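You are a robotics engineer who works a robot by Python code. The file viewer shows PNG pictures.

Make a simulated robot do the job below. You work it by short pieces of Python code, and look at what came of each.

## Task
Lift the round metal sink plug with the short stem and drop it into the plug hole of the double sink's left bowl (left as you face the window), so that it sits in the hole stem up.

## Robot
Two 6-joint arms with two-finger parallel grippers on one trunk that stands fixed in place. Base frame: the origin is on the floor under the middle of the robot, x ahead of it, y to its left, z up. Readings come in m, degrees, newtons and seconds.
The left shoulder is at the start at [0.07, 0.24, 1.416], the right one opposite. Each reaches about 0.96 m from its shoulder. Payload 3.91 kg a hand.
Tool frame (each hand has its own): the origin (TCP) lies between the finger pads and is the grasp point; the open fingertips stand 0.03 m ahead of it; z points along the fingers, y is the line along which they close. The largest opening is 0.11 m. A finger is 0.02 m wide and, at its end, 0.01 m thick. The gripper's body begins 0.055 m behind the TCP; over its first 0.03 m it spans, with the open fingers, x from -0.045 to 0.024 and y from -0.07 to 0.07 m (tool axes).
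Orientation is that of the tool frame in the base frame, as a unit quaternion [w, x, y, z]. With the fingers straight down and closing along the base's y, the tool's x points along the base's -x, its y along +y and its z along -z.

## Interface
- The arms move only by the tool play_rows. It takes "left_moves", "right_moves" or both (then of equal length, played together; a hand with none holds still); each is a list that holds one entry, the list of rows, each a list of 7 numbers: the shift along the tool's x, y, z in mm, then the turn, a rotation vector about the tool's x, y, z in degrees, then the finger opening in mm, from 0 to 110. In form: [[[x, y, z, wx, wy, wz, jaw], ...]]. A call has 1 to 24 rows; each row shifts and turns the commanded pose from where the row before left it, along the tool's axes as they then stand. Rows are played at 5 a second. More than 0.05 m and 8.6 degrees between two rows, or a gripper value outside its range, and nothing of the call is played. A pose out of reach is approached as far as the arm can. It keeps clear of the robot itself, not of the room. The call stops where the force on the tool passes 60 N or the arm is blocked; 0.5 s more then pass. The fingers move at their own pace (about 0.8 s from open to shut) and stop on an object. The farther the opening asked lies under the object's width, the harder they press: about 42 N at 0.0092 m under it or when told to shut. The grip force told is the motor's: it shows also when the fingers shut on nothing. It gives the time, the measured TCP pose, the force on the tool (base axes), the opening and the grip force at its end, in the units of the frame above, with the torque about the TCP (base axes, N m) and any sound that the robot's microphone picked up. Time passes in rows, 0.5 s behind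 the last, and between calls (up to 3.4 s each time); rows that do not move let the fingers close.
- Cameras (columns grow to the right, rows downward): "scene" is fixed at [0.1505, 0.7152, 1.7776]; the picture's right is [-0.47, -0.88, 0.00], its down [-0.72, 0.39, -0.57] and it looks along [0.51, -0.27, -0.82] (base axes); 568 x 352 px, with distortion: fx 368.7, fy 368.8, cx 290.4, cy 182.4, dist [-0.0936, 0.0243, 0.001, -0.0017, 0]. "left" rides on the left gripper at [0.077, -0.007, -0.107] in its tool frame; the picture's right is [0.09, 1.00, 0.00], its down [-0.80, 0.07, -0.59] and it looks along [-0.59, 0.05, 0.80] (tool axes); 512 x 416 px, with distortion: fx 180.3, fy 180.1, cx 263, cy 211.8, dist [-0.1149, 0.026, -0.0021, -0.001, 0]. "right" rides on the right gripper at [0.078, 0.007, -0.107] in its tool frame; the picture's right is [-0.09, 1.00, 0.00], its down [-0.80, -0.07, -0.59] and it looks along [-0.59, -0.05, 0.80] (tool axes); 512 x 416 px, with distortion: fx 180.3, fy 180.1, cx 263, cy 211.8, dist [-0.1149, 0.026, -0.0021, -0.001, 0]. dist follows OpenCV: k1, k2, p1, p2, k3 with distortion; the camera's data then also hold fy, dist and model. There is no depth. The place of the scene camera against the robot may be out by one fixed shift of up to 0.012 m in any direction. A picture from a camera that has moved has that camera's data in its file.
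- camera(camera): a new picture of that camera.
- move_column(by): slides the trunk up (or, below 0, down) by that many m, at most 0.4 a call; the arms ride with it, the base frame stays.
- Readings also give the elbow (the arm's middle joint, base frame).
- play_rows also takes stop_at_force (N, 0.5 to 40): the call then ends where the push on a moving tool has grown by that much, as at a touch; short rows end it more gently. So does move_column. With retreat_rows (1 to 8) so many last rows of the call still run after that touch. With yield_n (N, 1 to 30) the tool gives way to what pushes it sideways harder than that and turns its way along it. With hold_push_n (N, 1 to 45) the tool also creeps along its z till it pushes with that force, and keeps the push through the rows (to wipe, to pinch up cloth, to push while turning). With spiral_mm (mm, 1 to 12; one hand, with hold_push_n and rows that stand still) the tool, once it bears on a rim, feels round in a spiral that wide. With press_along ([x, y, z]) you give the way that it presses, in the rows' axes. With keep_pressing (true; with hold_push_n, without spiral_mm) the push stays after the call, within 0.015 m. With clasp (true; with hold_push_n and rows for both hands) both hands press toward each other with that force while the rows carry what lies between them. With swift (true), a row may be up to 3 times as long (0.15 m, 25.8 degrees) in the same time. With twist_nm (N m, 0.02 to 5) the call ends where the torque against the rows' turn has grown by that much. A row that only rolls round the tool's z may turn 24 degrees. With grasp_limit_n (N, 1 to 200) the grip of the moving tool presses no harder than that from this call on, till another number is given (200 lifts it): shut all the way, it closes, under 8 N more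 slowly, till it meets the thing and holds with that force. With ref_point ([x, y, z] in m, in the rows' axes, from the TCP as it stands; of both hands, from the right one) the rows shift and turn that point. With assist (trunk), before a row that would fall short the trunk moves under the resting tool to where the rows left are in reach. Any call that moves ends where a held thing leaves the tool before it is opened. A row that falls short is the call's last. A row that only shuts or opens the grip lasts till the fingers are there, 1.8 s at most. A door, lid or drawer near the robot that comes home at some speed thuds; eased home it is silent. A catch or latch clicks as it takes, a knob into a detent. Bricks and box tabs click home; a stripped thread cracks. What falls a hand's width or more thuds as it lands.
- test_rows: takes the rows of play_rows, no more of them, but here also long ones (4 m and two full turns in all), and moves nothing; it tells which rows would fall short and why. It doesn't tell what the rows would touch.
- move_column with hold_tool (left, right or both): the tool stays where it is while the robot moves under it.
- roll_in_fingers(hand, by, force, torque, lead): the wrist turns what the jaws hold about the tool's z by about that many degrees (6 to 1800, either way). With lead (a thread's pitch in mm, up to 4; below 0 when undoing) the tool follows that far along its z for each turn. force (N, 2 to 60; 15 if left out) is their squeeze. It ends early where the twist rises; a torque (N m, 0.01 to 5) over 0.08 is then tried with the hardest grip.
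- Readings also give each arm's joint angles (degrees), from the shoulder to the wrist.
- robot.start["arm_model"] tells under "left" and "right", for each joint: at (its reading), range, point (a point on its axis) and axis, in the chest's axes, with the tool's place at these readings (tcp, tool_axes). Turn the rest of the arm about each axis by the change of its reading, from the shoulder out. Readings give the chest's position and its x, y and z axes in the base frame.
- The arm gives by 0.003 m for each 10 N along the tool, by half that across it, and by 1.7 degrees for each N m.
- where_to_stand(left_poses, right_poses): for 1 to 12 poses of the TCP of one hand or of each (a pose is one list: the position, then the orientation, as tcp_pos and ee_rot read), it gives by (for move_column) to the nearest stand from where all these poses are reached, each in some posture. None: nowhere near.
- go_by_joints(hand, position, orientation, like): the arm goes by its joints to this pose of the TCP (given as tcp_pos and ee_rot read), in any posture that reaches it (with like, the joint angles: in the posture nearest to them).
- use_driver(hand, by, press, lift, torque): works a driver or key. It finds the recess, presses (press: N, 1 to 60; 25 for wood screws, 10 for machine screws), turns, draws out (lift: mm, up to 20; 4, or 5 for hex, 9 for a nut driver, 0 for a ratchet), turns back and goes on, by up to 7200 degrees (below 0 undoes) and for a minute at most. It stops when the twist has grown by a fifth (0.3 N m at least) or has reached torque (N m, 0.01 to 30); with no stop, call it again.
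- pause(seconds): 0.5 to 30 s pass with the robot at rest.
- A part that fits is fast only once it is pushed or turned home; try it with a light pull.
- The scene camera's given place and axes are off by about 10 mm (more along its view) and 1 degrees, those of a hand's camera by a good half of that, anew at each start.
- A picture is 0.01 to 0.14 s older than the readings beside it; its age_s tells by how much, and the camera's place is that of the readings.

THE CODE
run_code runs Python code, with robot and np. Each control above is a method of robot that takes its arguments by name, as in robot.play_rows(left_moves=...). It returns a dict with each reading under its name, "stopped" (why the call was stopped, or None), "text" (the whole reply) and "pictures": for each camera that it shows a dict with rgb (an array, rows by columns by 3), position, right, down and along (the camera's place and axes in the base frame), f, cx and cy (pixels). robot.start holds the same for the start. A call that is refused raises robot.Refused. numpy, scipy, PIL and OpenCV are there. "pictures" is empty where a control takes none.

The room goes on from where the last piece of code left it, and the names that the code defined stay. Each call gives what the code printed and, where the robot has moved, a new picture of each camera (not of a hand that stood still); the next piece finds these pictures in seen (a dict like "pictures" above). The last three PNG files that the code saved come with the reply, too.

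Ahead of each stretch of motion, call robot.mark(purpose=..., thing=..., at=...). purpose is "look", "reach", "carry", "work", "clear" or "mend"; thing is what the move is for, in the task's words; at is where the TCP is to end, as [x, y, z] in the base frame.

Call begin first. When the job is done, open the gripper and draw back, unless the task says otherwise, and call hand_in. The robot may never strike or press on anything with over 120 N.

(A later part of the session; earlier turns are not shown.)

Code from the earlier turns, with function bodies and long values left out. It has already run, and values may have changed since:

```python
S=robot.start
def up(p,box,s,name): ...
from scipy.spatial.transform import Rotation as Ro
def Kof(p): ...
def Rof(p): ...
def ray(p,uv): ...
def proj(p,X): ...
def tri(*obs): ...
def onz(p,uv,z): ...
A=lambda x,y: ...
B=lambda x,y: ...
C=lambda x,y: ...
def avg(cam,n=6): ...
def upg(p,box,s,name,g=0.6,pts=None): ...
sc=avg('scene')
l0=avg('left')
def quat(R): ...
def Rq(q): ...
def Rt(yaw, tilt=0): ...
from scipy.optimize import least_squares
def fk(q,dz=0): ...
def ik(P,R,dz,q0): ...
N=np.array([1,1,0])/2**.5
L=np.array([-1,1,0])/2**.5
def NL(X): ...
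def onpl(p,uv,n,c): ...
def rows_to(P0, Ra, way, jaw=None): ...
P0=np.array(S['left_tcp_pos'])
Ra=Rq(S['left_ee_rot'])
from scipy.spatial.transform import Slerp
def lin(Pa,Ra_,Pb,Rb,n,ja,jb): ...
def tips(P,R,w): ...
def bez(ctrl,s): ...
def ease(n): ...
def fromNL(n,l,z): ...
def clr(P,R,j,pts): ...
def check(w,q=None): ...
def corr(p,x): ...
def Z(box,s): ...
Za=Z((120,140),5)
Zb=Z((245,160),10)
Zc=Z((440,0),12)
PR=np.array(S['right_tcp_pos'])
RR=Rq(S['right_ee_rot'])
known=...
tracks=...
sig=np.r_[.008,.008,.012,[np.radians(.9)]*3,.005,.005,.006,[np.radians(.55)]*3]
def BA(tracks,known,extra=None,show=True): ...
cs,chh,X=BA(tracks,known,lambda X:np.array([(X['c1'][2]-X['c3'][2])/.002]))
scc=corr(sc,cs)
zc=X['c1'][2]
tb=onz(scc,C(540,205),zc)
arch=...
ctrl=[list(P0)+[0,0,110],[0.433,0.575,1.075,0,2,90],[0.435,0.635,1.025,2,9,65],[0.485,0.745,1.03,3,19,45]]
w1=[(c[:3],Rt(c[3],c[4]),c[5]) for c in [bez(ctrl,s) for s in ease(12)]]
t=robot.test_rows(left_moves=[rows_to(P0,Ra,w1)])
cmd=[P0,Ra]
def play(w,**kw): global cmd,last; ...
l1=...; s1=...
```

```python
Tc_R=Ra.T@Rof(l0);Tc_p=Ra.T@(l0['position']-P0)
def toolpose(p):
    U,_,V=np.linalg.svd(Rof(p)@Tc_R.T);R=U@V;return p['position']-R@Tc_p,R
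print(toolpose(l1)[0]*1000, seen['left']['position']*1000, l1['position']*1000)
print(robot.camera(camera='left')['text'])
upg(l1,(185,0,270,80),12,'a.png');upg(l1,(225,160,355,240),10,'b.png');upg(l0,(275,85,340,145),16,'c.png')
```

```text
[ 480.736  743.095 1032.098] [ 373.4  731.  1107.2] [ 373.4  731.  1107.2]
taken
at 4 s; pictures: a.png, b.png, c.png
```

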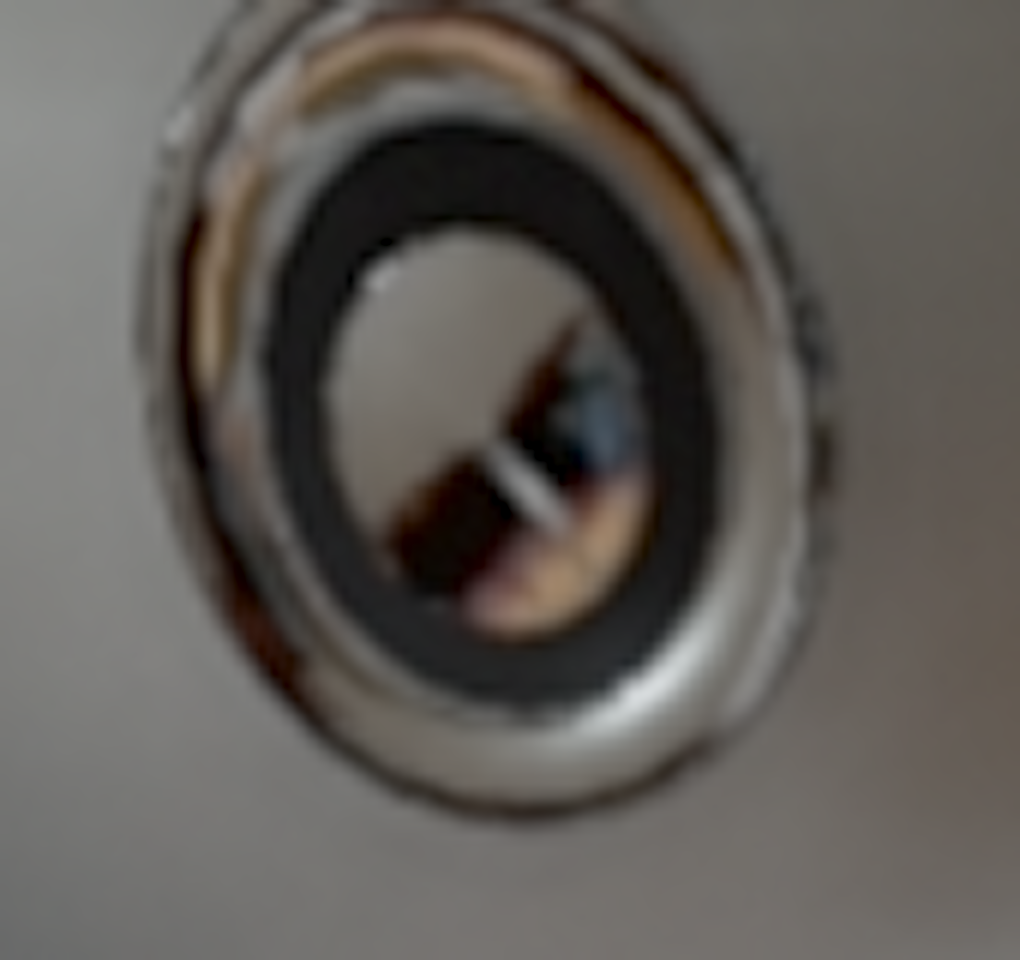

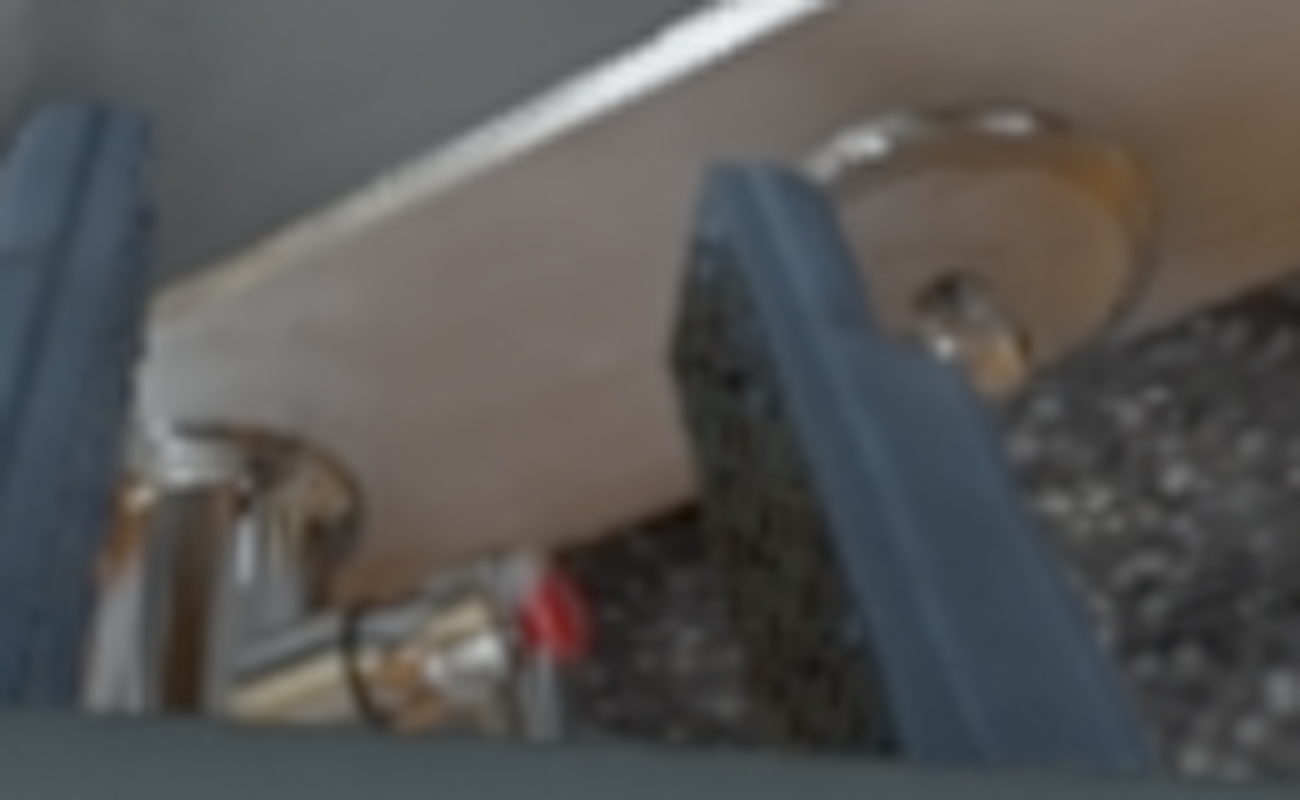

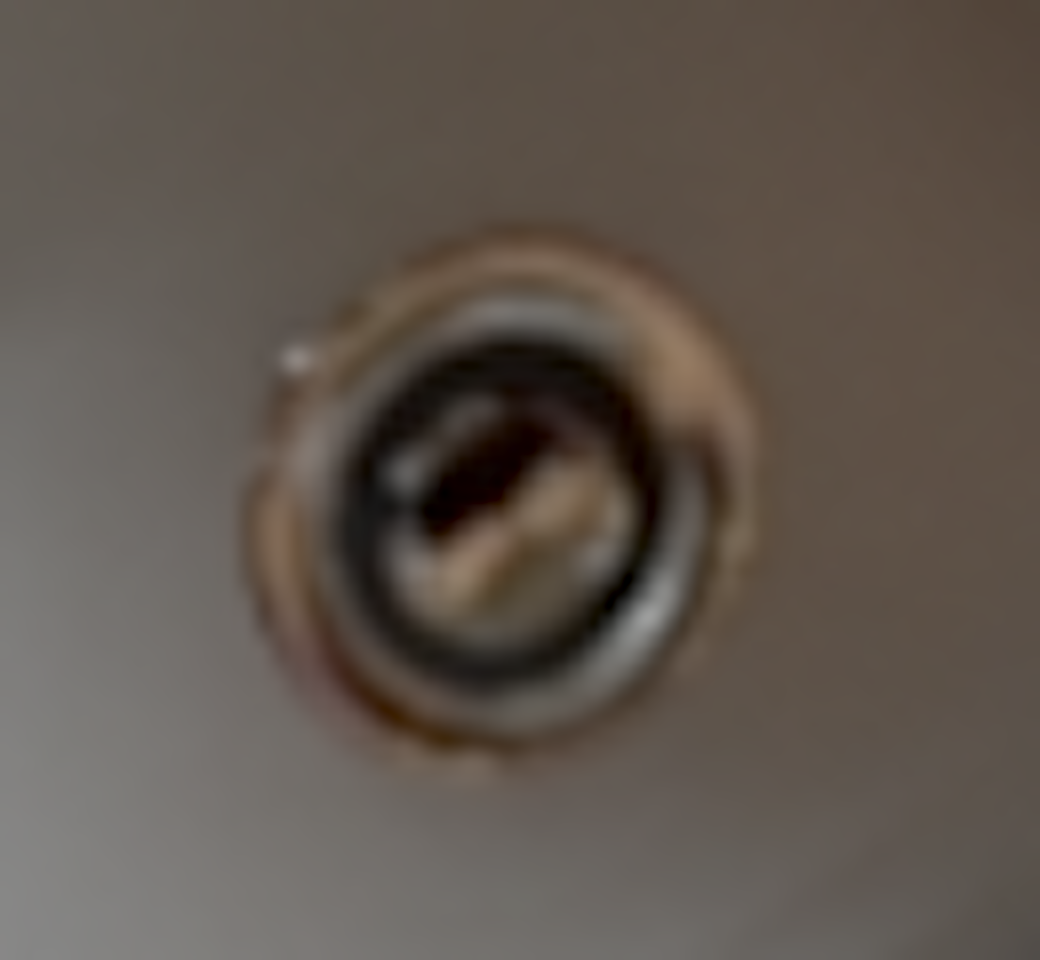

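```python
D1=Z((185,0),12);E1=Z((225,160),10);D0=Z((275,85),16);F1=Z((100,100),5);K0=Z((345,165),16);Ks=Z((145,250),20)
def circ(p,uvs,z):
    Q=np.array([onz(p,uv,z)[:2] for uv in uvs]);s=np.linalg.lstsq(np.c_[2*Q,np.ones(len(Q))],(Q**2).sum(1),rcond=None)[0]
    r=np.sqrt(s[2]+s[0]**2+s[1]**2);return np.array([s[0],s[1],z]),r,(np.linalg.norm(Q-s[:2],axis=1)-r).std()
e1=[D1(*x) for x in ((450,115),(265,360),(535,715),(722,460),(320,190),(340,610),(665,655),(630,215))]
e0=[D0(*x) for x in ((520,330),(325,530),(490,698),(673,495),(385,380),(375,650),(620,635),(630,380))]
c1_,r_,sd=circ(corr(l1,chh),e1,.745);print(c1_,r_,sd);u1=proj(corr(l1,chh),c1_)[0]
c0_,r_,sd=circ(corr(l0,chh),e0,.745);print(c0_,r_,sd);u0=proj(corr(l0,chh),c0_)[0]
tracks={'drain':[('s',sc,C(1043,855),.5),('h',l0,u0,.4),('h',l1,u1,.4)],
'disc':[('s',sc,Ks(462,458)),('h',l0,K0(478,488)),('h',l1,E1(950,295))],
'knob':[('s',sc,Ks(420,405)),('h',l0,K0(515,545)),('h',l1,E1(978,355))],
'c1':[('s',sc,A(370,1018)),('h',l0,B(1180,655)),('h',l1,A(1355,445),1.5)],
'c3':[('s',sc,A(1172,394)),('h',l0,A(268,617))],
'spout':[('s',s1,F1(787,528)),('h',l0,Za(895,428),1.5)],
'fl':[('s',sc,C(850,380),1.5),('h',l0,B(560,718),1.5),('h',l1,A(662,422),1.5)],
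'red':[('s',sc,C(398,340)),('h',l1,E1(555,615))],
'drain2':[('s',s1,F1(988,482)),('h',l0,Za(470,256))]}
P1,R1=toolpose(l1)
known=known[:7]+[('h',l1,P1+R1@[.008,-.0224,.03],E1(148,115),1.5),('h',l1,P1+R1@[.008,.0224,.03],E1(708,165),1.5),('h',l1,P1+R1@[-.008,.0224,.03],E1(670,360),1.5)]
ex=lambda X:np.array([(X['c1'][2]-X['c3'][2])/.002,(X['drain'][2]-X['drain2'][2])/.003])
cs,chh,X=BA(tracks,known,ex)
scc=corr(sc,cs)
print('levtip',NL(onpl(scc,C(318,215),N,X['red']@N)))
l1c=corr(l1,chh)
print('dark',circ(l1c,e1,X['drain'][2]))
print('inner',circ(l1c,[D1(*x) for x in ((460,228),(328,400),(520,642),(655,480))],X['drain'][2]))
print('outer',circ(l1c,[D1(*x) for x in ((138,320),(530,825),(835,460),(700,100),(200,560))],X['drain'][2]))
print('plug',circ(l1c,[E1(*x) for x in ((1160,215),(1120,310),(1040,370),(1100,145),(980,130),(850,170))],X['disc'][2]-.002))
print('plug s',circ(scc,[Ks(*x) for x in ((520,205),(205,510),(400,720),(690,380),(300,300),(270,670),(620,600))],X['disc'][2]-.002))
```

```text
[0.448 0.667 0.745] 0.029824245631313577 0.0003788504525101382
[0.448 0.662 0.745] 0.030407116160288704 0.00029577325579669897
scene [-4.1    2.946 -8.095] [-0.772 -0.374  0.422] hand [-4.276  4.242  3.928] [-0.635  0.425 -0.357]
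[-0.5  0.4 -0.7 -0.9 -0.4  0.5 -0.9  0.8  0.7 -1.2  0.8 -0.6 -0.2 -1.6  0.1  0.1 -0.1 -0.2  0.   0.2  0.1  0.1  0.1 -0.1  0.2 -0.3  0.5  0.4 -0.6  0.3 -0.4
 -1.7  0.  -0.7 -0.1  0.7  0.2 -0.5  0.  -0.5  0.5  0.2 -0.  -0.4 -0.7  0.3  0.6 -0.2 -1.1 -0.  -0.   0.8  0.4 -0.7 -2.1  1.1  0.1  0.7 -0.2  0.8  0.   0.6
 -0.3  0.7  0.   0.1 -0.1 -0.1  0.   0.2  0.1 -0.1  0.1 -0.   0.5 -0.1  0.6  0.1  0.1  0. ]
drain [449.364 666.835 734.126] [0.789 0.154 0.734]
disc [579.347 841.573 918.184] [1.005 0.185 0.918]
knob [582.377 844.491 928.21 ] [1.009 0.185 0.928]
c1 [474.613 986.442 913.537] [1.033 0.362 0.914]
c3 [689.918  75.362 913.303] [ 0.541 -0.435  0.913]
spout [ 534.208  599.592 1110.055] [0.802 0.046 1.11 ]
fl [644.843 653.433 740.565] [0.918 0.006 0.741]
red [618.348 785.195 961.358] [0.992 0.118 0.961]
drain2 [720.025 394.801 734.012] [ 0.788 -0.23   0.734]
levtip [0.992 0.12  1.047]
dark (array([0.45 , 0.667, 0.734]), np.float64(0.030663818321008833), np.float64(0.0004210679924602975))
inner (array([0.45 , 0.666, 0.734]), np.float64(0.02169817525514478), np.float64(1.2640169801291086e-05))
outer (array([0.449, 0.666, 0.734]), np.float64(0.045037001469525634), np.float64(0.0007934533452851127))
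plug (array([0.576, 0.842, 0.916]), np.float64(0.030840776404233532), np.float64(0.0005232454033677214))
plug s (array([0.58 , 0.844, 0.916]), np.float64(0.031654367266483956), np.float64(0.0013540693942705742))
at 4 s; pictures: none, as the robot has not moved
```

```python
lever=[fromNL(.992,.119,z) for z in np.linspace(.96,1.05,10)]
def check(w,dz=0,q=None):
    q=last['left_joint angles'] if q is None else q
    for P,R,j in w:
        q,e=ik(P,R,dz,q);print(P,q.round(0),round(e,1),'arch %.3f lever %.3f'%(clr(P,R,j,arch)-.012,clr(P,R,j,lever)-.007),'elbow',fk(q,dz)[2][3])
for yaw,tilt,dz in ((0,26,-.06),(0,28,-.06),(3,28,-.05),(3,28,-.07),(-3,25,-.08)):
    Rg=Rt(yaw,tilt);G=np.array([0.579,0.842,0.933])-0.022*Rg[:,2];H=np.array([.449,.667,.75])-0.022*Rg[:,2]
    print(yaw,tilt,dz);check([(G-0.04*Rg[:,2],Rg,36),(G,Rg,36),(G+[-.02,-.02,.03],Rg,15),(G+[-.085,-.095,.02],Rg,15),(H+[0.01,0.02,.12],Rg,15),(H,Rg,15)],dz)
```

```text
0 26 -0.06
[0.552 0.842 0.989] [ 36.  57.   0.  34.  61. -70. -48.] 0.0 arch 0.095 lever 0.041 elbow [0.219 0.583 1.186]
[0.569 0.842 0.953] [ 48.  52.   0.  17.  55. -64. -57.] 0.0 arch 0.079 lever 0.025 elbow [0.269 0.565 1.202]
[0.549 0.822 0.983] [ 29.  58.   0.  43.  65. -69. -42.] 0.0 arch 0.090 lever 0.039 elbow [0.194 0.587 1.173]
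[0.484 0.747 0.973] [ -9.  73.   0.  74.  85. -52. -20.] 0.0 arch 0.077 lever 0.104 elbow [0.071 0.632 1.232]
[0.449 0.687 0.89 ] [-18.  67.   0.  81.  76. -43. -12.] 0.0 arch 0.102 lever 0.147 elbow [0.04  0.618 1.198]
[0.439 0.667 0.77 ] [ -9.  49.   0.  68.  66. -43. -24.] 0.0 arch 0.159 lever 0.189 elbow [0.048 0.552 1.089]
0 28 -0.06
[0.55  0.842 0.988] [ 33.  58.   0.  36.  65. -68. -47.] 0.0 arch 0.098 lever 0.042 elbow [0.208 0.586 1.183]
[0.569 0.842 0.952] [ 44.  53.   0.  21.  59. -64. -56.] 0.0 arch 0.082 lever 0.028 elbow [0.258 0.567 1.193]
[0.549 0.822 0.982] [ 27.  58.   0.  44.  68. -67. -42.] 0.0 arch 0.093 lever 0.039 elbow [0.185 0.589 1.173]
[0.484 0.747 0.972] [-12.  74.   0.  74.  88. -48. -21.] 0.0 arch 0.079 lever 0.103 elbow [0.067 0.634 1.241]
[0.449 0.687 0.889] [-20.  68.   0.  82.  77. -40. -12.] 0.0 arch 0.108 lever 0.150 elbow [0.037 0.62  1.203]
[0.439 0.667 0.769] [-10.  50.   0.  69.  67. -41. -25.] 0.0 arch 0.168 lever 0.192 elbow [0.044 0.552 1.09 ]
3 28 -0.05
[0.55  0.84  0.988] [ 32.  57.   0.  37.  65. -66. -44.] 0.0 arch 0.095 lever 0.040 elbow [0.204 0.585 1.187]
[0.569 0.841 0.952] [ 43.  53.   0.  22.  58. -62. -53.] 0.0 arch 0.078 lever 0.025 elbow [0.255 0.565 1.196]
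[0.549 0.821 0.982] [ 26.  58.   0.  44.  67. -65. -38.] 0.0 arch 0.090 lever 0.038 elbow [0.183 0.587 1.177]
[0.484 0.746 0.972] [-11.  72.   0.  74.  84. -48. -16.] 0.0 arch 0.077 lever 0.105 elbow [0.066 0.631 1.24 ]
[0.449 0.686 0.889] [-19.  66.   0.  81.  73. -40.  -8.] 0.0 arch 0.105 lever 0.154 elbow [0.035 0.614 1.2  ]
[0.439 0.666 0.769] [ -9.  48.   0.  68.  64. -40. -22.] 0.0 arch 0.165 lever 0.195 elbow [0.046 0.546 1.093]
3 28 -0.07
[0.55  0.84  0.988] [ 31.  59.   0.  40.  65. -68. -41.] 0.0 arch 0.095 lever 0.040 elbow [0.198 0.59  1.173]
[0.569 0.841 0.952] [ 40.  54.   0.  27.  59. -64. -49.] 0.0 arch 0.078 lever 0.025 elbow [0.242 0.571 1.174]
[0.549 0.821 0.982] [ 25.  59.   0.  47.  67. -67. -36.] 0.0 arch 0.090 lever 0.038 elbow [0.178 0.593 1.165]
[0.484 0.746 0.972] [-14.  77.   0.  76.  88. -46. -15.] 0.0 arch 0.077 lever 0.105 elbow [0.067 0.639 1.249]
[0.449 0.686 0.889] [-22.  70.   0.  84.  75. -38.  -5.] 0.0 arch 0.105 lever 0.154 elbow [0.037 0.625 1.208]
[0.439 0.666 0.769] [-11.  51.   0.  71.  65. -40. -18.] 0.0 arch 0.165 lever 0.195 elbow [0.039 0.557 1.087]
-3 25 -0.08
[0.553 0.843 0.989] [ 39.  57.   0.  33.  60. -73. -50.] 0.0 arch 0.096 lever 0.042 elbow [0.226 0.585 1.177]
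[0.57  0.842 0.953] [ 49.  53.   0.  18.  53. -68. -59.] 0.0 arch 0.081 lever 0.026 elbow [0.27  0.568 1.191]
[0.55  0.822 0.983] [ 31.  58.   0.  43.  64. -73. -44.] 0.0 arch 0.092 lever 0.040 elbow [0.198 0.589 1.162]
[0.485 0.747 0.973] [ -9.  75.   0.  74.  88. -54. -23.] 0.0 arch 0.078 lever 0.103 elbow [0.073 0.637 1.23 ]
[0.45  0.687 0.89 ] [-20.  71.   0.  82.  80. -43. -15.] 0.0 arch 0.102 lever 0.142 elbow [0.044 0.628 1.203]
[0.44  0.667 0.77 ] [-10.  52.   0.  71.  68. -45. -25.] 0.0 arch 0.157 lever 0.185 elbow [0.046 0.563 1.084]
at 4 s; pictures: none, as the robot has not moved
```

```python
Rg=Rt(4,27);G=np.array([0.579,0.842,0.933])-0.022*Rg[:,2]
def eline(Pb,Rb,n,ja,jb):
    sl=Slerp([0,1],Ro.from_matrix([cmd[1],Rb]))
    return [(cmd[0]+(np.array(Pb)-cmd[0])*s,sl(min(s,1)).as_matrix(),ja+(jb-ja)*s) for s in ease(n)]
w=eline(G-0.035*Rg[:,2]+[0,0,.06],Rg,7,45,45)
t=robot.test_rows(left_moves=[rows_to(cmd[0],cmd[1],w)]);print(t['text'])
if 'every row' in t['text']:
    robot.mark(purpose='reach',thing='sink plug',at=[float(x) for x in G])
    play(w);l2=avg('left')
    print(toolpose(l2)[0],cmd[0],proj(corr(l2,chh),X['knob']))
    upg(l2,(200,110,340,235),9,'a.png',pts=proj(corr(l2,chh),[X['knob'],X['disc'],X['red']]))
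```

```text
every row is in reach
t: 6.0
left_tcp_pos: [0.5514, 0.8396, 1.0442]
left_ee_rot: [0.232, -0.034, 0.972, 0.007]
left_contact_force: [0.1, 0.2, -0.5]
left_ft_torque: [0.01, -0.01, -0.01]
left_width: 0.0448
left_grip_force: 0.0
left_joint angles: [30.2, 58.2, 0.0, 40.5, 64.2, -67.4, -39.9]
left_elbow: [0.1965, 0.5889, 1.2368]
right_tcp_pos: [0.7257, -0.239, 1.1022]
right_ee_rot: [0.0, 0.0, 1.0, -0.001]
right_contact_force: [-0.6, 0.4, 0.0]
right_ft_torque: [-0.03, -0.02, 0.0]
right_width: 0.1101
right_grip_force: 0.2
right_joint angles: [47.9, 0.1, 0.0, 67.8, 0.1, -115.6, 0.0]
right_elbow: [0.3876, -0.2402, 1.1576]
left joints allow a turn about the tool's z of: [130.0, -210.0]
trunk travel left (down, up): [-0.911, 0.029]
chest position: [0.0049, 0.0026, 1.4147]
chest axes: [[1.0, 0.0, -0.0031], [0.0, 1.0, -0.0019], [0.0031, 0.0019, 1.0]]
[0.55  0.838 1.045] [0.553 0.84  1.044] [[270.897 130.074]]
at 6 s; pictures: scene, left, a.png
```

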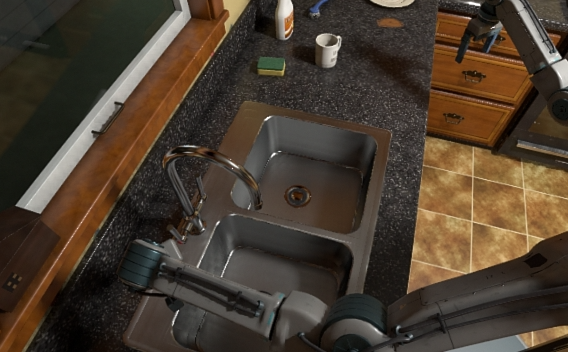

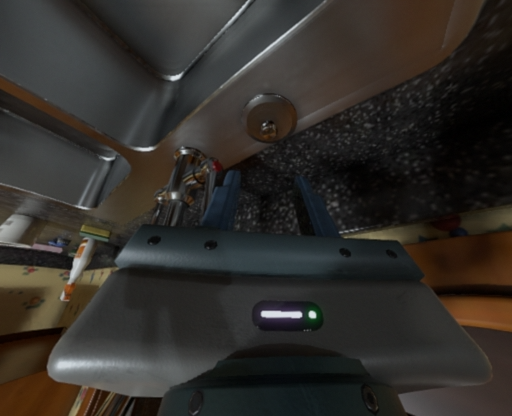

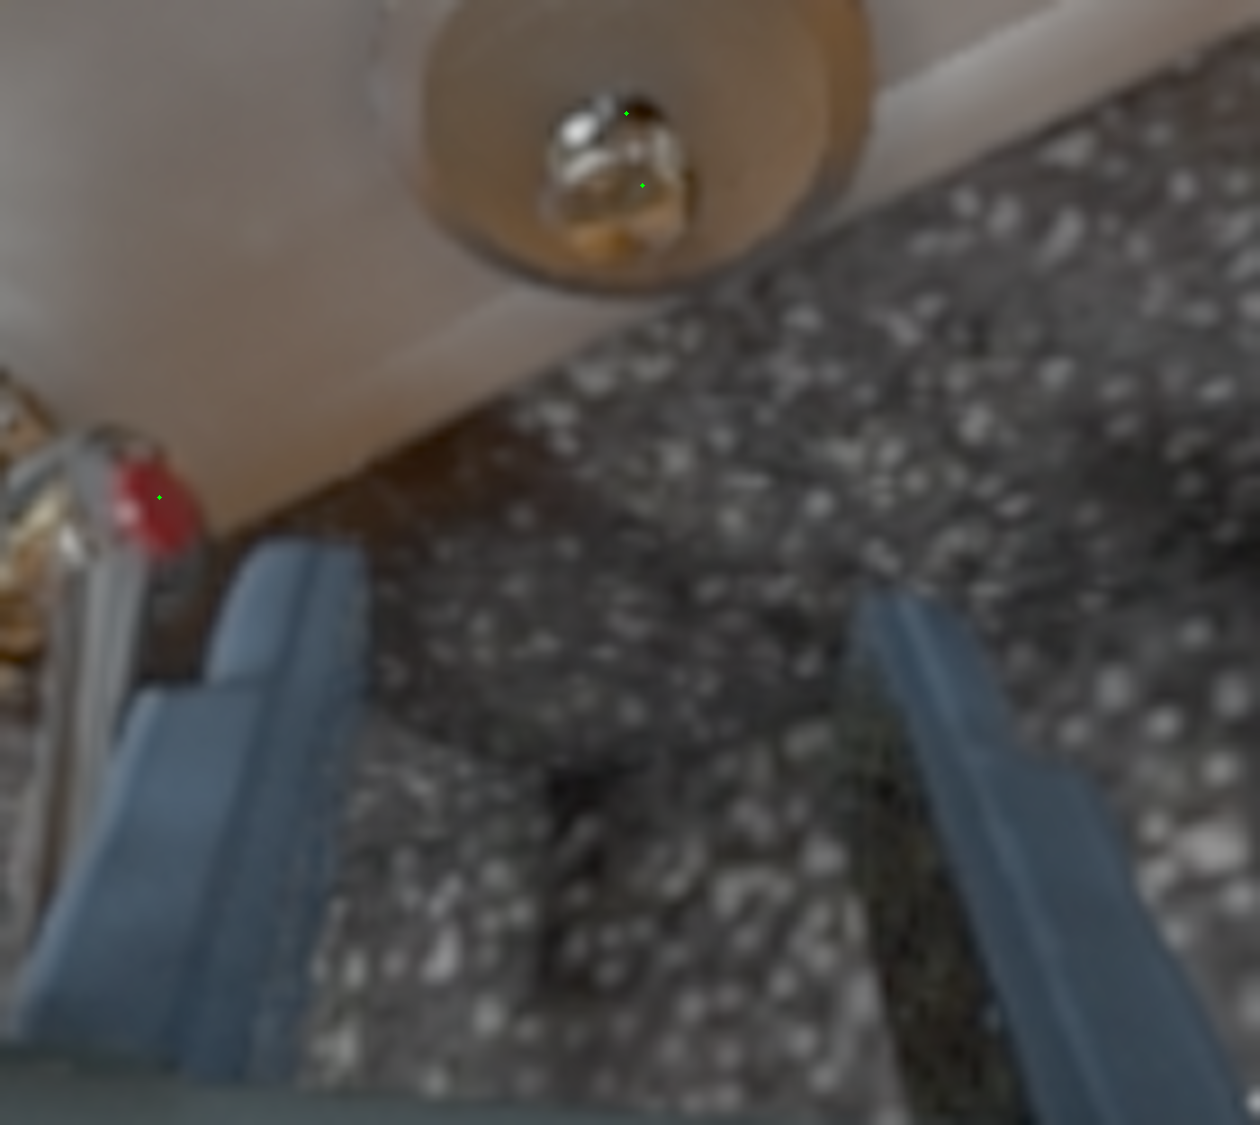

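```python
last=robot.move_column(by=-0.06);print(last['text']);cmd[0]=cmd[0]+[0,0,-.06]
l3=avg('left')
print(toolpose(l3)[0]*1000,cmd[0]*1000)
upg(l2,(230,80,310,155),13,'a.png')
upg(l3,(215,105,325,205),11,'b.png')
upg(l3,(100,30,400,260),5,'c.png')
```

```text
t: 7.5
left_tcp_pos: [0.5508, 0.8396, 0.9854]
left_ee_rot: [0.232, -0.033, 0.972, 0.009]
left_contact_force: [-0.2, 0.2, 0.9]
left_ft_torque: [-0.01, -0.01, -0.02]
left_width: 0.0448
left_grip_force: 0.1
left_joint angles: [30.0, 58.2, 0.0, 40.7, 64.2, -67.2, -39.8]
left_elbow: [0.1955, 0.5869, 1.1773]
right_tcp_pos: [0.725, -0.2397, 1.0427]
right_ee_rot: [0.0, 0.0, 1.0, -0.001]
right_contact_force: [-0.1, -0.3, 0.4]
right_ft_torque: [0.01, -0.02, 0.03]
right_width: 0.1101
right_grip_force: 0.0
right_joint angles: [48.0, 0.1, 0.0, 67.8, 0.1, -115.6, 0.0]
right_elbow: [0.387, -0.2383, 1.0977]
trunk travel left (down, up): [-0.851, 0.089]
chest position: [0.0034, 0.0032, 1.3554]
chest axes: [[1.0, 0.0, -0.0029], [0.0, 1.0, -0.0018], [0.0029, 0.0018, 1.0]]
[549.816 839.279 985.136] [553.186 840.195 983.787]
at 7 s; pictures: scene, right, left, a.png, b.png, c.png
```

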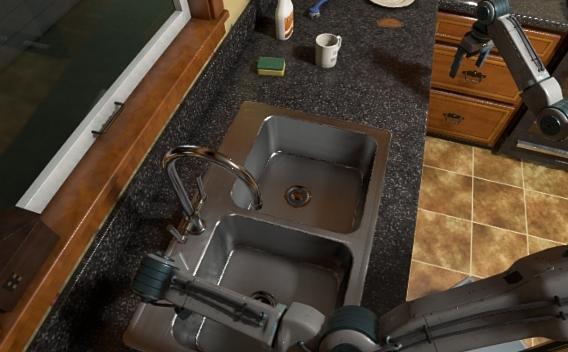

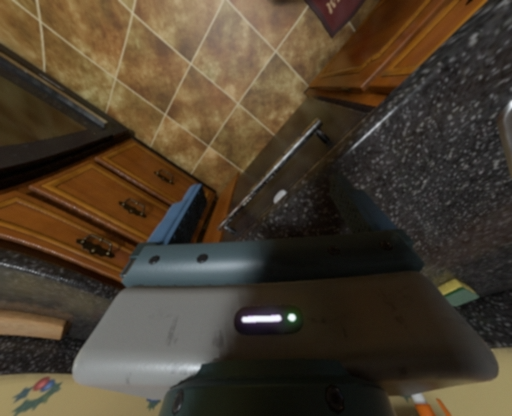

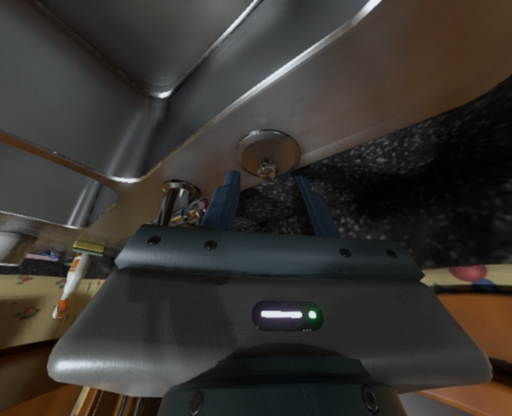

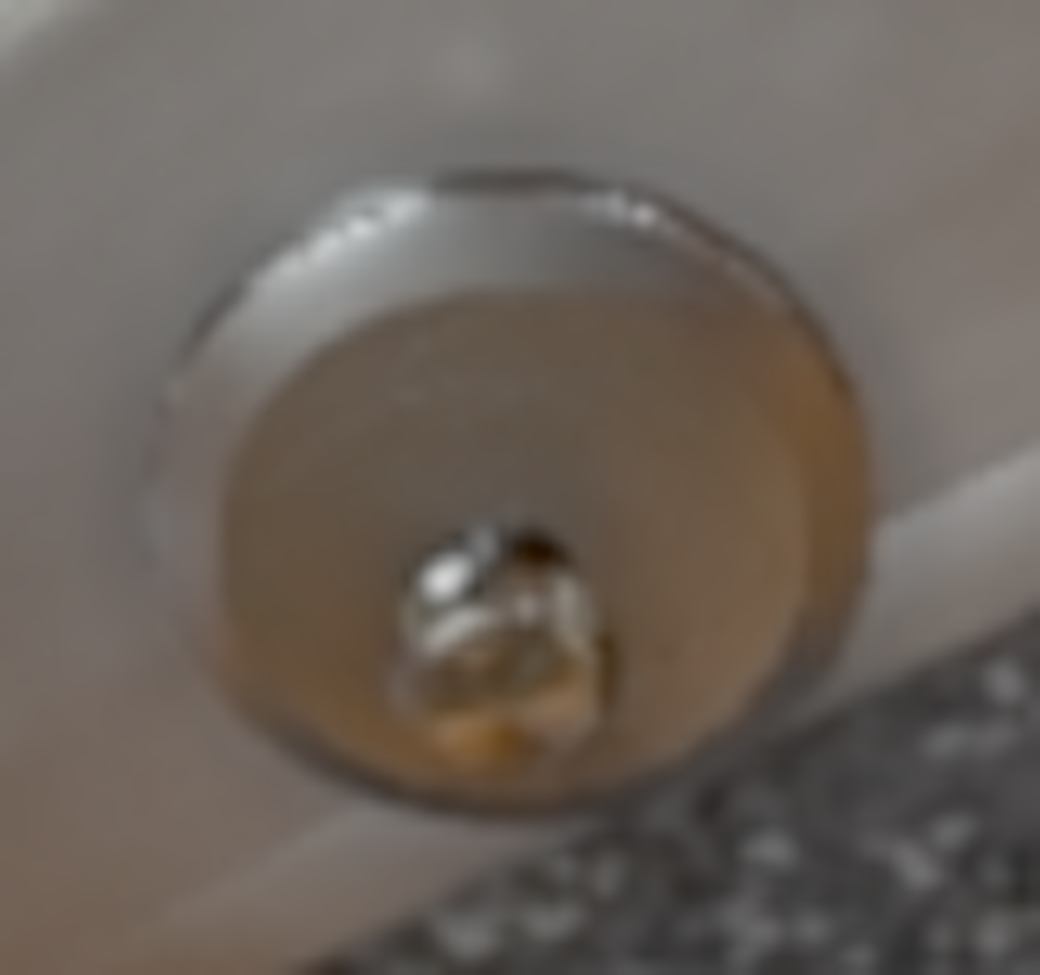

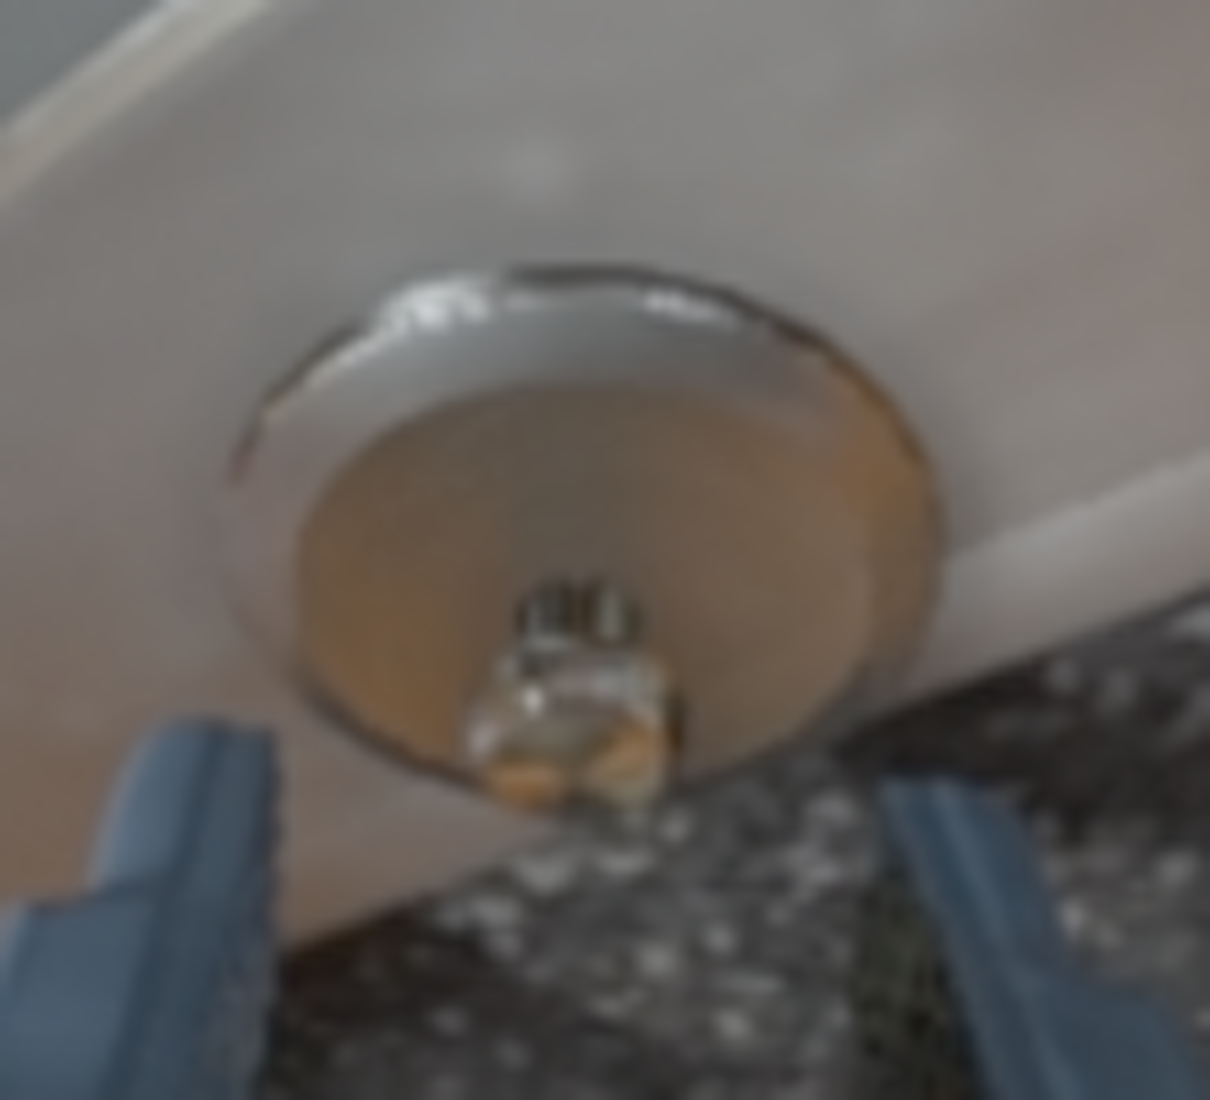

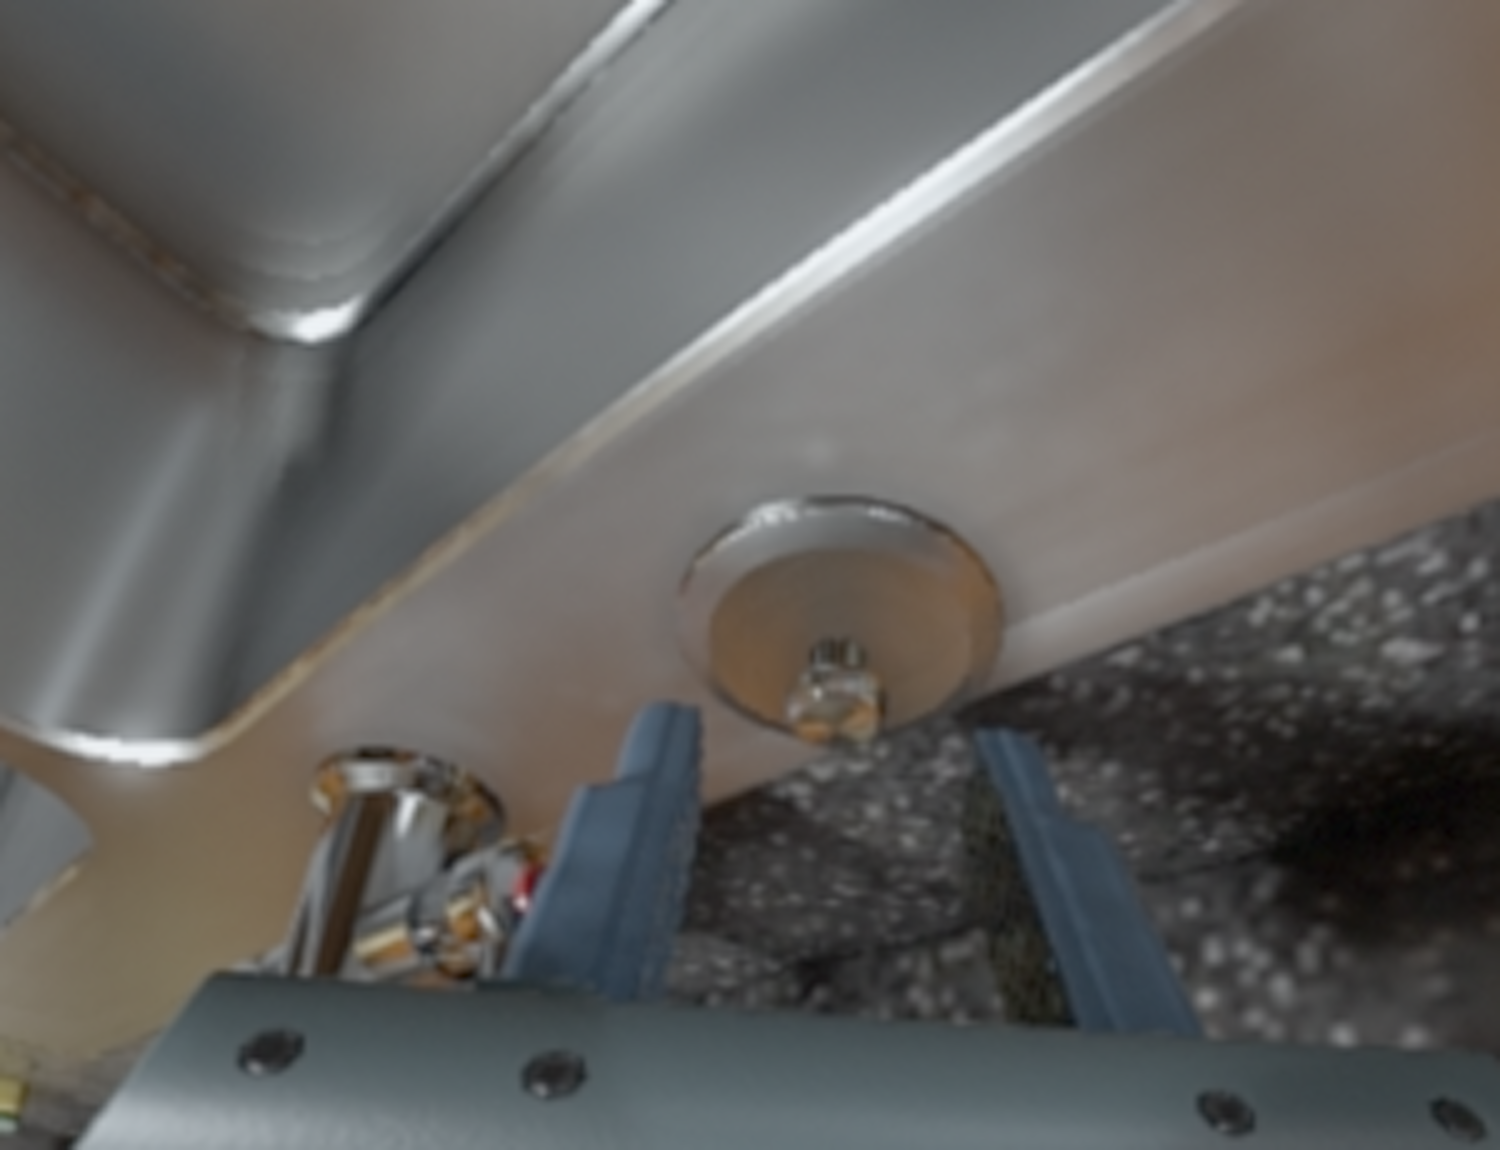

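```python
Z2=Z((230,80),13);Z3=Z((215,105),11);Z2b=Z((200,110),9);Z3c=Z((100,30),5)
p2=[Z2(*x) for x in ((510,175),(770,280),(878,510),(790,705),(520,820),(270,745),(148,500),(240,290))]
p3=[Z3(*x) for x in ((590,268),(830,345),(945,540),(865,715),(680,795),(420,785),(300,695),(218,540),(310,365))]
for z in (.91,.915,.92,.925):
    print(z,[ (a*1000,round(b*1000,1),round(c*1000,2)) for a,b,c in (circ(corr(l2,chh),p2,z),circ(corr(l3,chh),p3,z))])
cu=lambda p,e,z:proj(corr(p,chh),circ(corr(p,chh),e,z)[0])[0]
tracks['disc']=[('s',sc,Ks(472,468)),('h',l0,K0(465,470)),('h',l2,cu(l2,p2,.917),.3),('h',l3,cu(l3,p3,.917),.3)]
tracks['knob']=[('s',sc,Ks(420,405)),('h',l0,K0(515,545)),('h',l1,E1(975,358),1),('h',l2,Z2(503,682),.4),('h',l3,Z3(574,735),.4)]
tracks['red']=tracks['red'][:2]+[('h',l2,Z2b(157,505),.5)]
tracks['spot']=[('h',l2,Z2(470,58),.5),('h',l3,Z3(536,172),.5)]
ex=lambda X:np.r_[(X['c1'][2]-X['c3'][2])/.002,(X['drain'][2]-X['drain2'][2])/.003,(X['knob'][:2]-X['disc'][:2])/.001]
cs,chh,X=BA(tracks,known,ex)
l3c=corr(l3,chh);u=np.array([np.cos(.07),np.sin(.07),0]);ax=(X['knob']+X['disc'])/2
for n,uv,off in (('stem foot front',Z3(578,578),-.005),('knob L',Z3(465,735),0),('knob R',Z3(683,735),0),('stemL',Z3(517,620),0),('stemR',Z3(642,620),0),('knob front',Z3(575,650),-.007),('knob back',Z3(575,820),.007)):
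    print(n,onpl(l3c,uv,u,ax@u+off)*1000)
P3,R3=toolpose(l3);print('knob in tool',(X['knob']-P3)@R3*1000)
```

```text
0.91 [(array([584.04 , 841.578, 910.   ]), np.float64(34.8), np.float64(0.41)), (array([584.715, 843.43 , 910.   ]), np.float64(35.9), np.float64(0.88))]
0.915 [(array([580.361, 841.089, 915.   ]), np.float64(33.9), np.float64(0.42)), (array([579.427, 842.608, 915.   ]), np.float64(34.6), np.float64(0.84))]
0.92 [(array([576.692, 840.524, 920.   ]), np.float64(33.1), np.float64(0.41)), (array([574.125, 841.801, 920.   ]), np.float64(33.3), np.float64(0.83))]
0.925 [(array([573.036, 839.983, 925.   ]), np.float64(32.2), np.float64(0.4)), (array([568.816, 841.009, 925.   ]), np.float64(32.0), np.float64(0.8))]
scene [-4.236  0.401 -8.124] [-0.922 -0.369  0.583] hand [-4.559  4.25   4.02 ] [-0.635  0.457  0.04 ]
[-0.5  0.1 -0.7 -1.  -0.4  0.6 -0.9  0.8  0.7 -1.2  0.8  0.1 -0.1 -1.3 -0.  -0.3 -0.3 -0.8 -0.   0.5  0.2 -0.3  0.1  0.2  0.3 -0.6  0.5  0.5 -0.6  0.2 -0.4
 -1.8 -0.2 -0.1 -0.1 -0.1  0.  -0.  -0.3 -0.6 -0.1  0.4  2.4  0.3 -1.3 -0.3  0.1 -0.3  0.4 -0.3 -1.4  0.7  1.9 -1.1 -0.6  0.5 -0.1  0.7  0.3 -1.3 -2.3  1.3
  0.1  1.3 -0.3  1.3  0.   0.7 -0.3  0.8  0.   0.2 -0.2 -0.2  0.1  0.3  0.3 -0.1 -0.   0.2  0.1 -0.1  0.6 -0.   0.5  0.2  1.2  0.1 -0.8 -0.   0.2  0.   0.4
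 -0. ]
drain [449.127 668.569 734.321] [0.79  0.155 0.734]
disc [582.249 842.836 912.328] [1.008 0.184 0.912]
knob [582.698 842.819 931.037] [1.008 0.184 0.931]
c1 [476.152 987.349 914.716] [1.035 0.361 0.915]
c3 [686.13   78.292 914.37 ] [ 0.541 -0.43   0.914]
spout [ 535.11   599.473 1109.768] [0.802 0.046 1.11 ]
fl [645.886 654.217 738.52 ] [0.919 0.006 0.739]
red [619.527 785.125 961.206] [0.993 0.117 0.961]
drain2 [718.89  395.474 734.187] [ 0.788 -0.229  0.734]
spot [539.974 831.823 910.206] [0.97  0.206 0.91 ]
stem foot front [577.505 842.205 916.491]
knob L [583.156 833.094 931.959]
knob R [581.754 853.087 929.895]
stemL [582.86 837.31 917.75]
stemR [582.027 849.196 916.417]
knob front [575.527 841.817 926.97 ]
knob back [589.378 844.431 935.339]
knob in tool [-4.82   1.228 63.212]
at 7 s; pictures: none, as the robot has not moved
```

```python
kn=np.array([.5825,.8428,.931])
d=kn-(P3+R3@[0,0,.022]);print(d*1000)
w=eline(cmd[0]+d,Rg,6,45,36)
t=robot.test_rows(left_moves=[rows_to(cmd[0],cmd[1],w)]);print(t['text']);check(w[-1:],-.06)
if 'every row' in t['text']:
    robot.mark(purpose='reach',thing='sink plug',at=[float(x) for x in P3+d])
    play(w,stop_at_force=5);l4=avg('left');P4,R4=toolpose(l4)
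    print(P4*1000,'knob in tool',(kn-P4)@R4*1000)
    upg(l4,(205,125,335,240),9,'a.png',pts=proj(corr(l4,chh),[kn,P4+R4@[0,0,.022]]+list(tips(P4,R4,last['left_width']))))
```

```text
[ 22.701   2.817 -34.544]
every row is in reach
[0.576 0.843 0.949] [ 47.  52.   0.  18.  54. -62. -53.] 0.0 arch 0.072 lever 0.015 elbow [0.27  0.562 1.199]
t: 9.8
left_tcp_pos: [0.5734, 0.8431, 0.9507]
left_ee_rot: [0.235, -0.032, 0.971, 0.01]
left_contact_force: [-0.8, -0.3, 2.0]
left_ft_torque: [0.03, -0.01, -0.02]
left_width: 0.0366
left_grip_force: 0.1
left_joint angles: [41.7, 52.9, 0.0, 25.0, 57.1, -63.4, -49.1]
left_elbow: [0.2525, 0.5629, 1.1849]
right_tcp_pos: [0.7248, -0.2399, 1.0423]
right_ee_rot: [0.0, 0.0, 1.0, -0.001]
right_contact_force: [0.4, 0.6, 0.8]
right_ft_torque: [0.04, -0.02, 0.02]
right_width: 0.1101
right_grip_force: 0.0
right_joint angles: [47.9, 0.1, 0.0, 67.8, 0.0, -115.5, 0.0]
right_elbow: [0.3911, -0.2376, 1.0935]
left joints allow a turn about the tool's z of: [120.0, -220.0]
trunk travel left (down, up): [-0.851, 0.089]
chest position: [0.0033, 0.0022, 1.3563]
chest axes: [[1.0, 0.0001, -0.0029], [-0.0001, 1.0, -0.0013], [0.0029, 0.0013, 1.0]]
[573.138 841.436 951.239] knob in tool [ 0.844  0.673 22.315]
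at 10 s; pictures: scene, left, a.png
```

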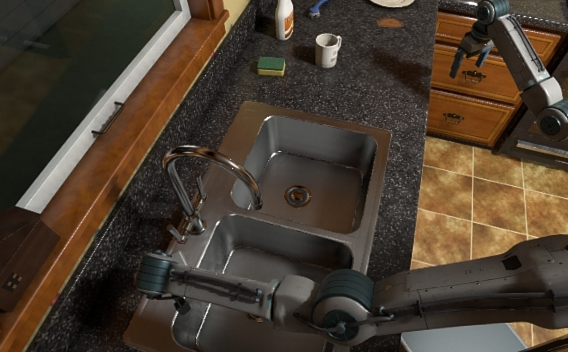

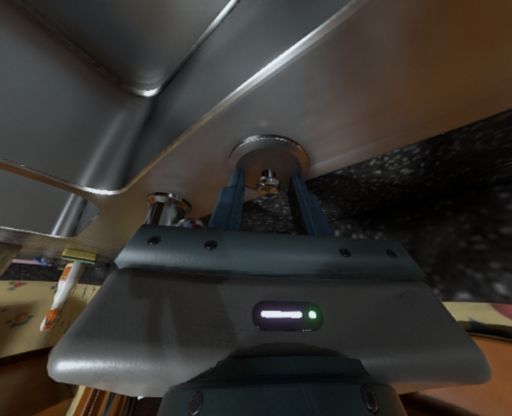

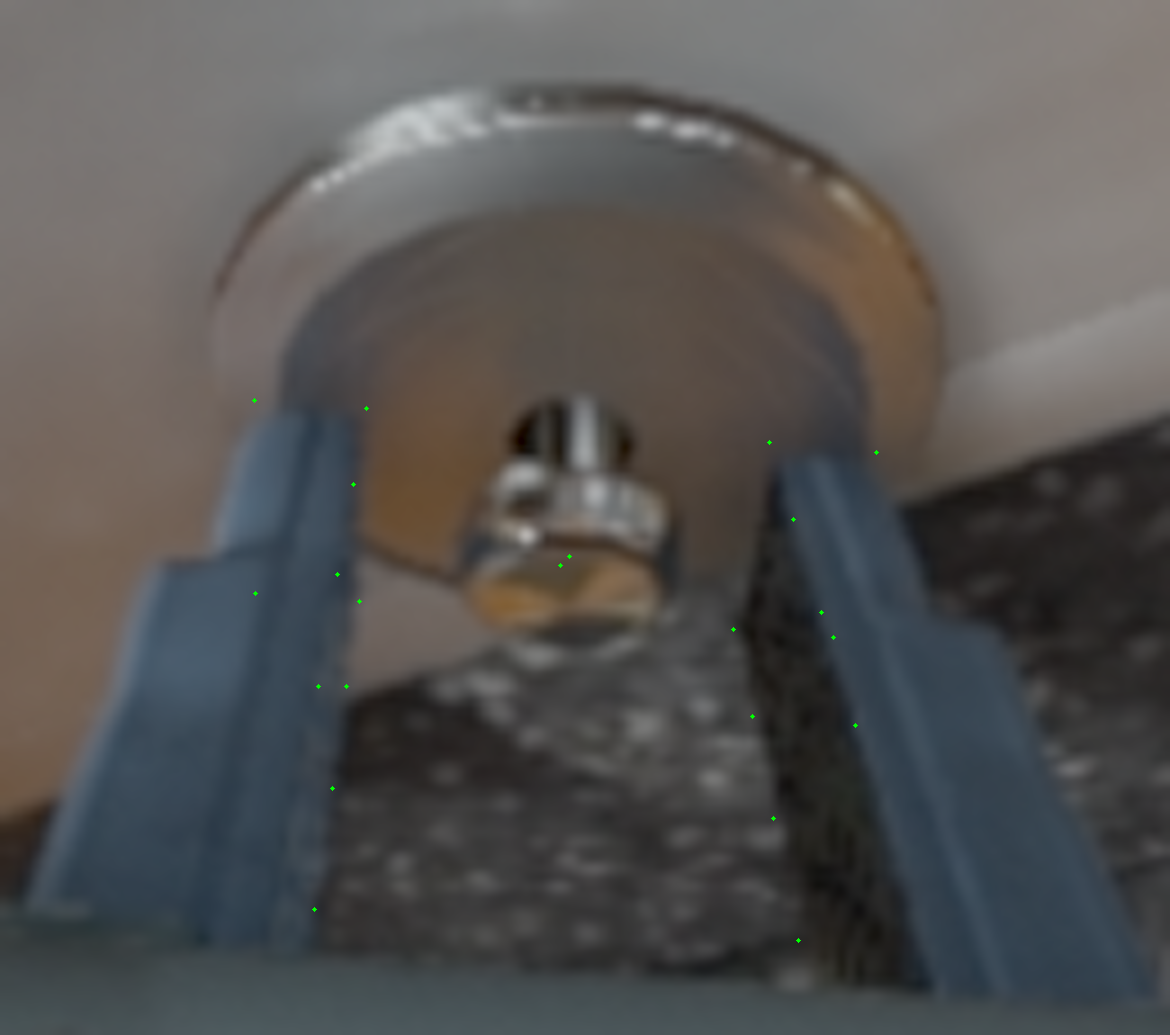

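```python
play([(cmd[0],Rg,0)],grasp_limit_n=25);l5=avg('left');P5,R5=toolpose(l5);print(P5*1000)
upg(l5,(205,125,335,240),9,'a.png')
```

```text
t: 11.2
left_tcp_pos: [0.5747, 0.8423, 0.9512]
left_ee_rot: [0.233, -0.032, 0.972, 0.01]
left_contact_force: [-0.4, -0.4, 2.7]
left_mean force: [-0.63, 0.07, 3.01]
left_ft_torque: [-0.03, -0.03, 0.0]
left_width: 0.0194
left_grip_force: 22.5
left_joint angles: [42.4, 52.8, 0.0, 24.2, 56.6, -63.4, -49.5]
left_elbow: [0.2536, 0.5688, 1.188]
right_tcp_pos: [0.7243, -0.2392, 1.0423]
right_ee_rot: [0.0, 0.0, 1.0, -0.001]
right_contact_force: [-0.2, 0.4, 0.2]
right_mean force: [-0.18, -0.07, 0.11]
right_ft_torque: [-0.03, 0.02, -0.01]
right_width: 0.1101
right_grip_force: 0.0
right_joint angles: [48.0, 0.1, 0.0, 67.7, 0.0, -115.5, 0.0]
right_elbow: [0.3911, -0.2376, 1.0935]
left joints allow a turn about the tool's z of: [120.0, -220.0]
trunk travel left (down, up): [-0.851, 0.089]
chest position: [0.0036, 0.0017, 1.3562]
chest axes: [[1.0, -0.0001, -0.0031], [0.0001, 1.0, -0.0009], [0.0031, 0.0009, 1.0]]
[574.065 840.808 950.89 ]
at 11 s; pictures: scene, left, a.png
```

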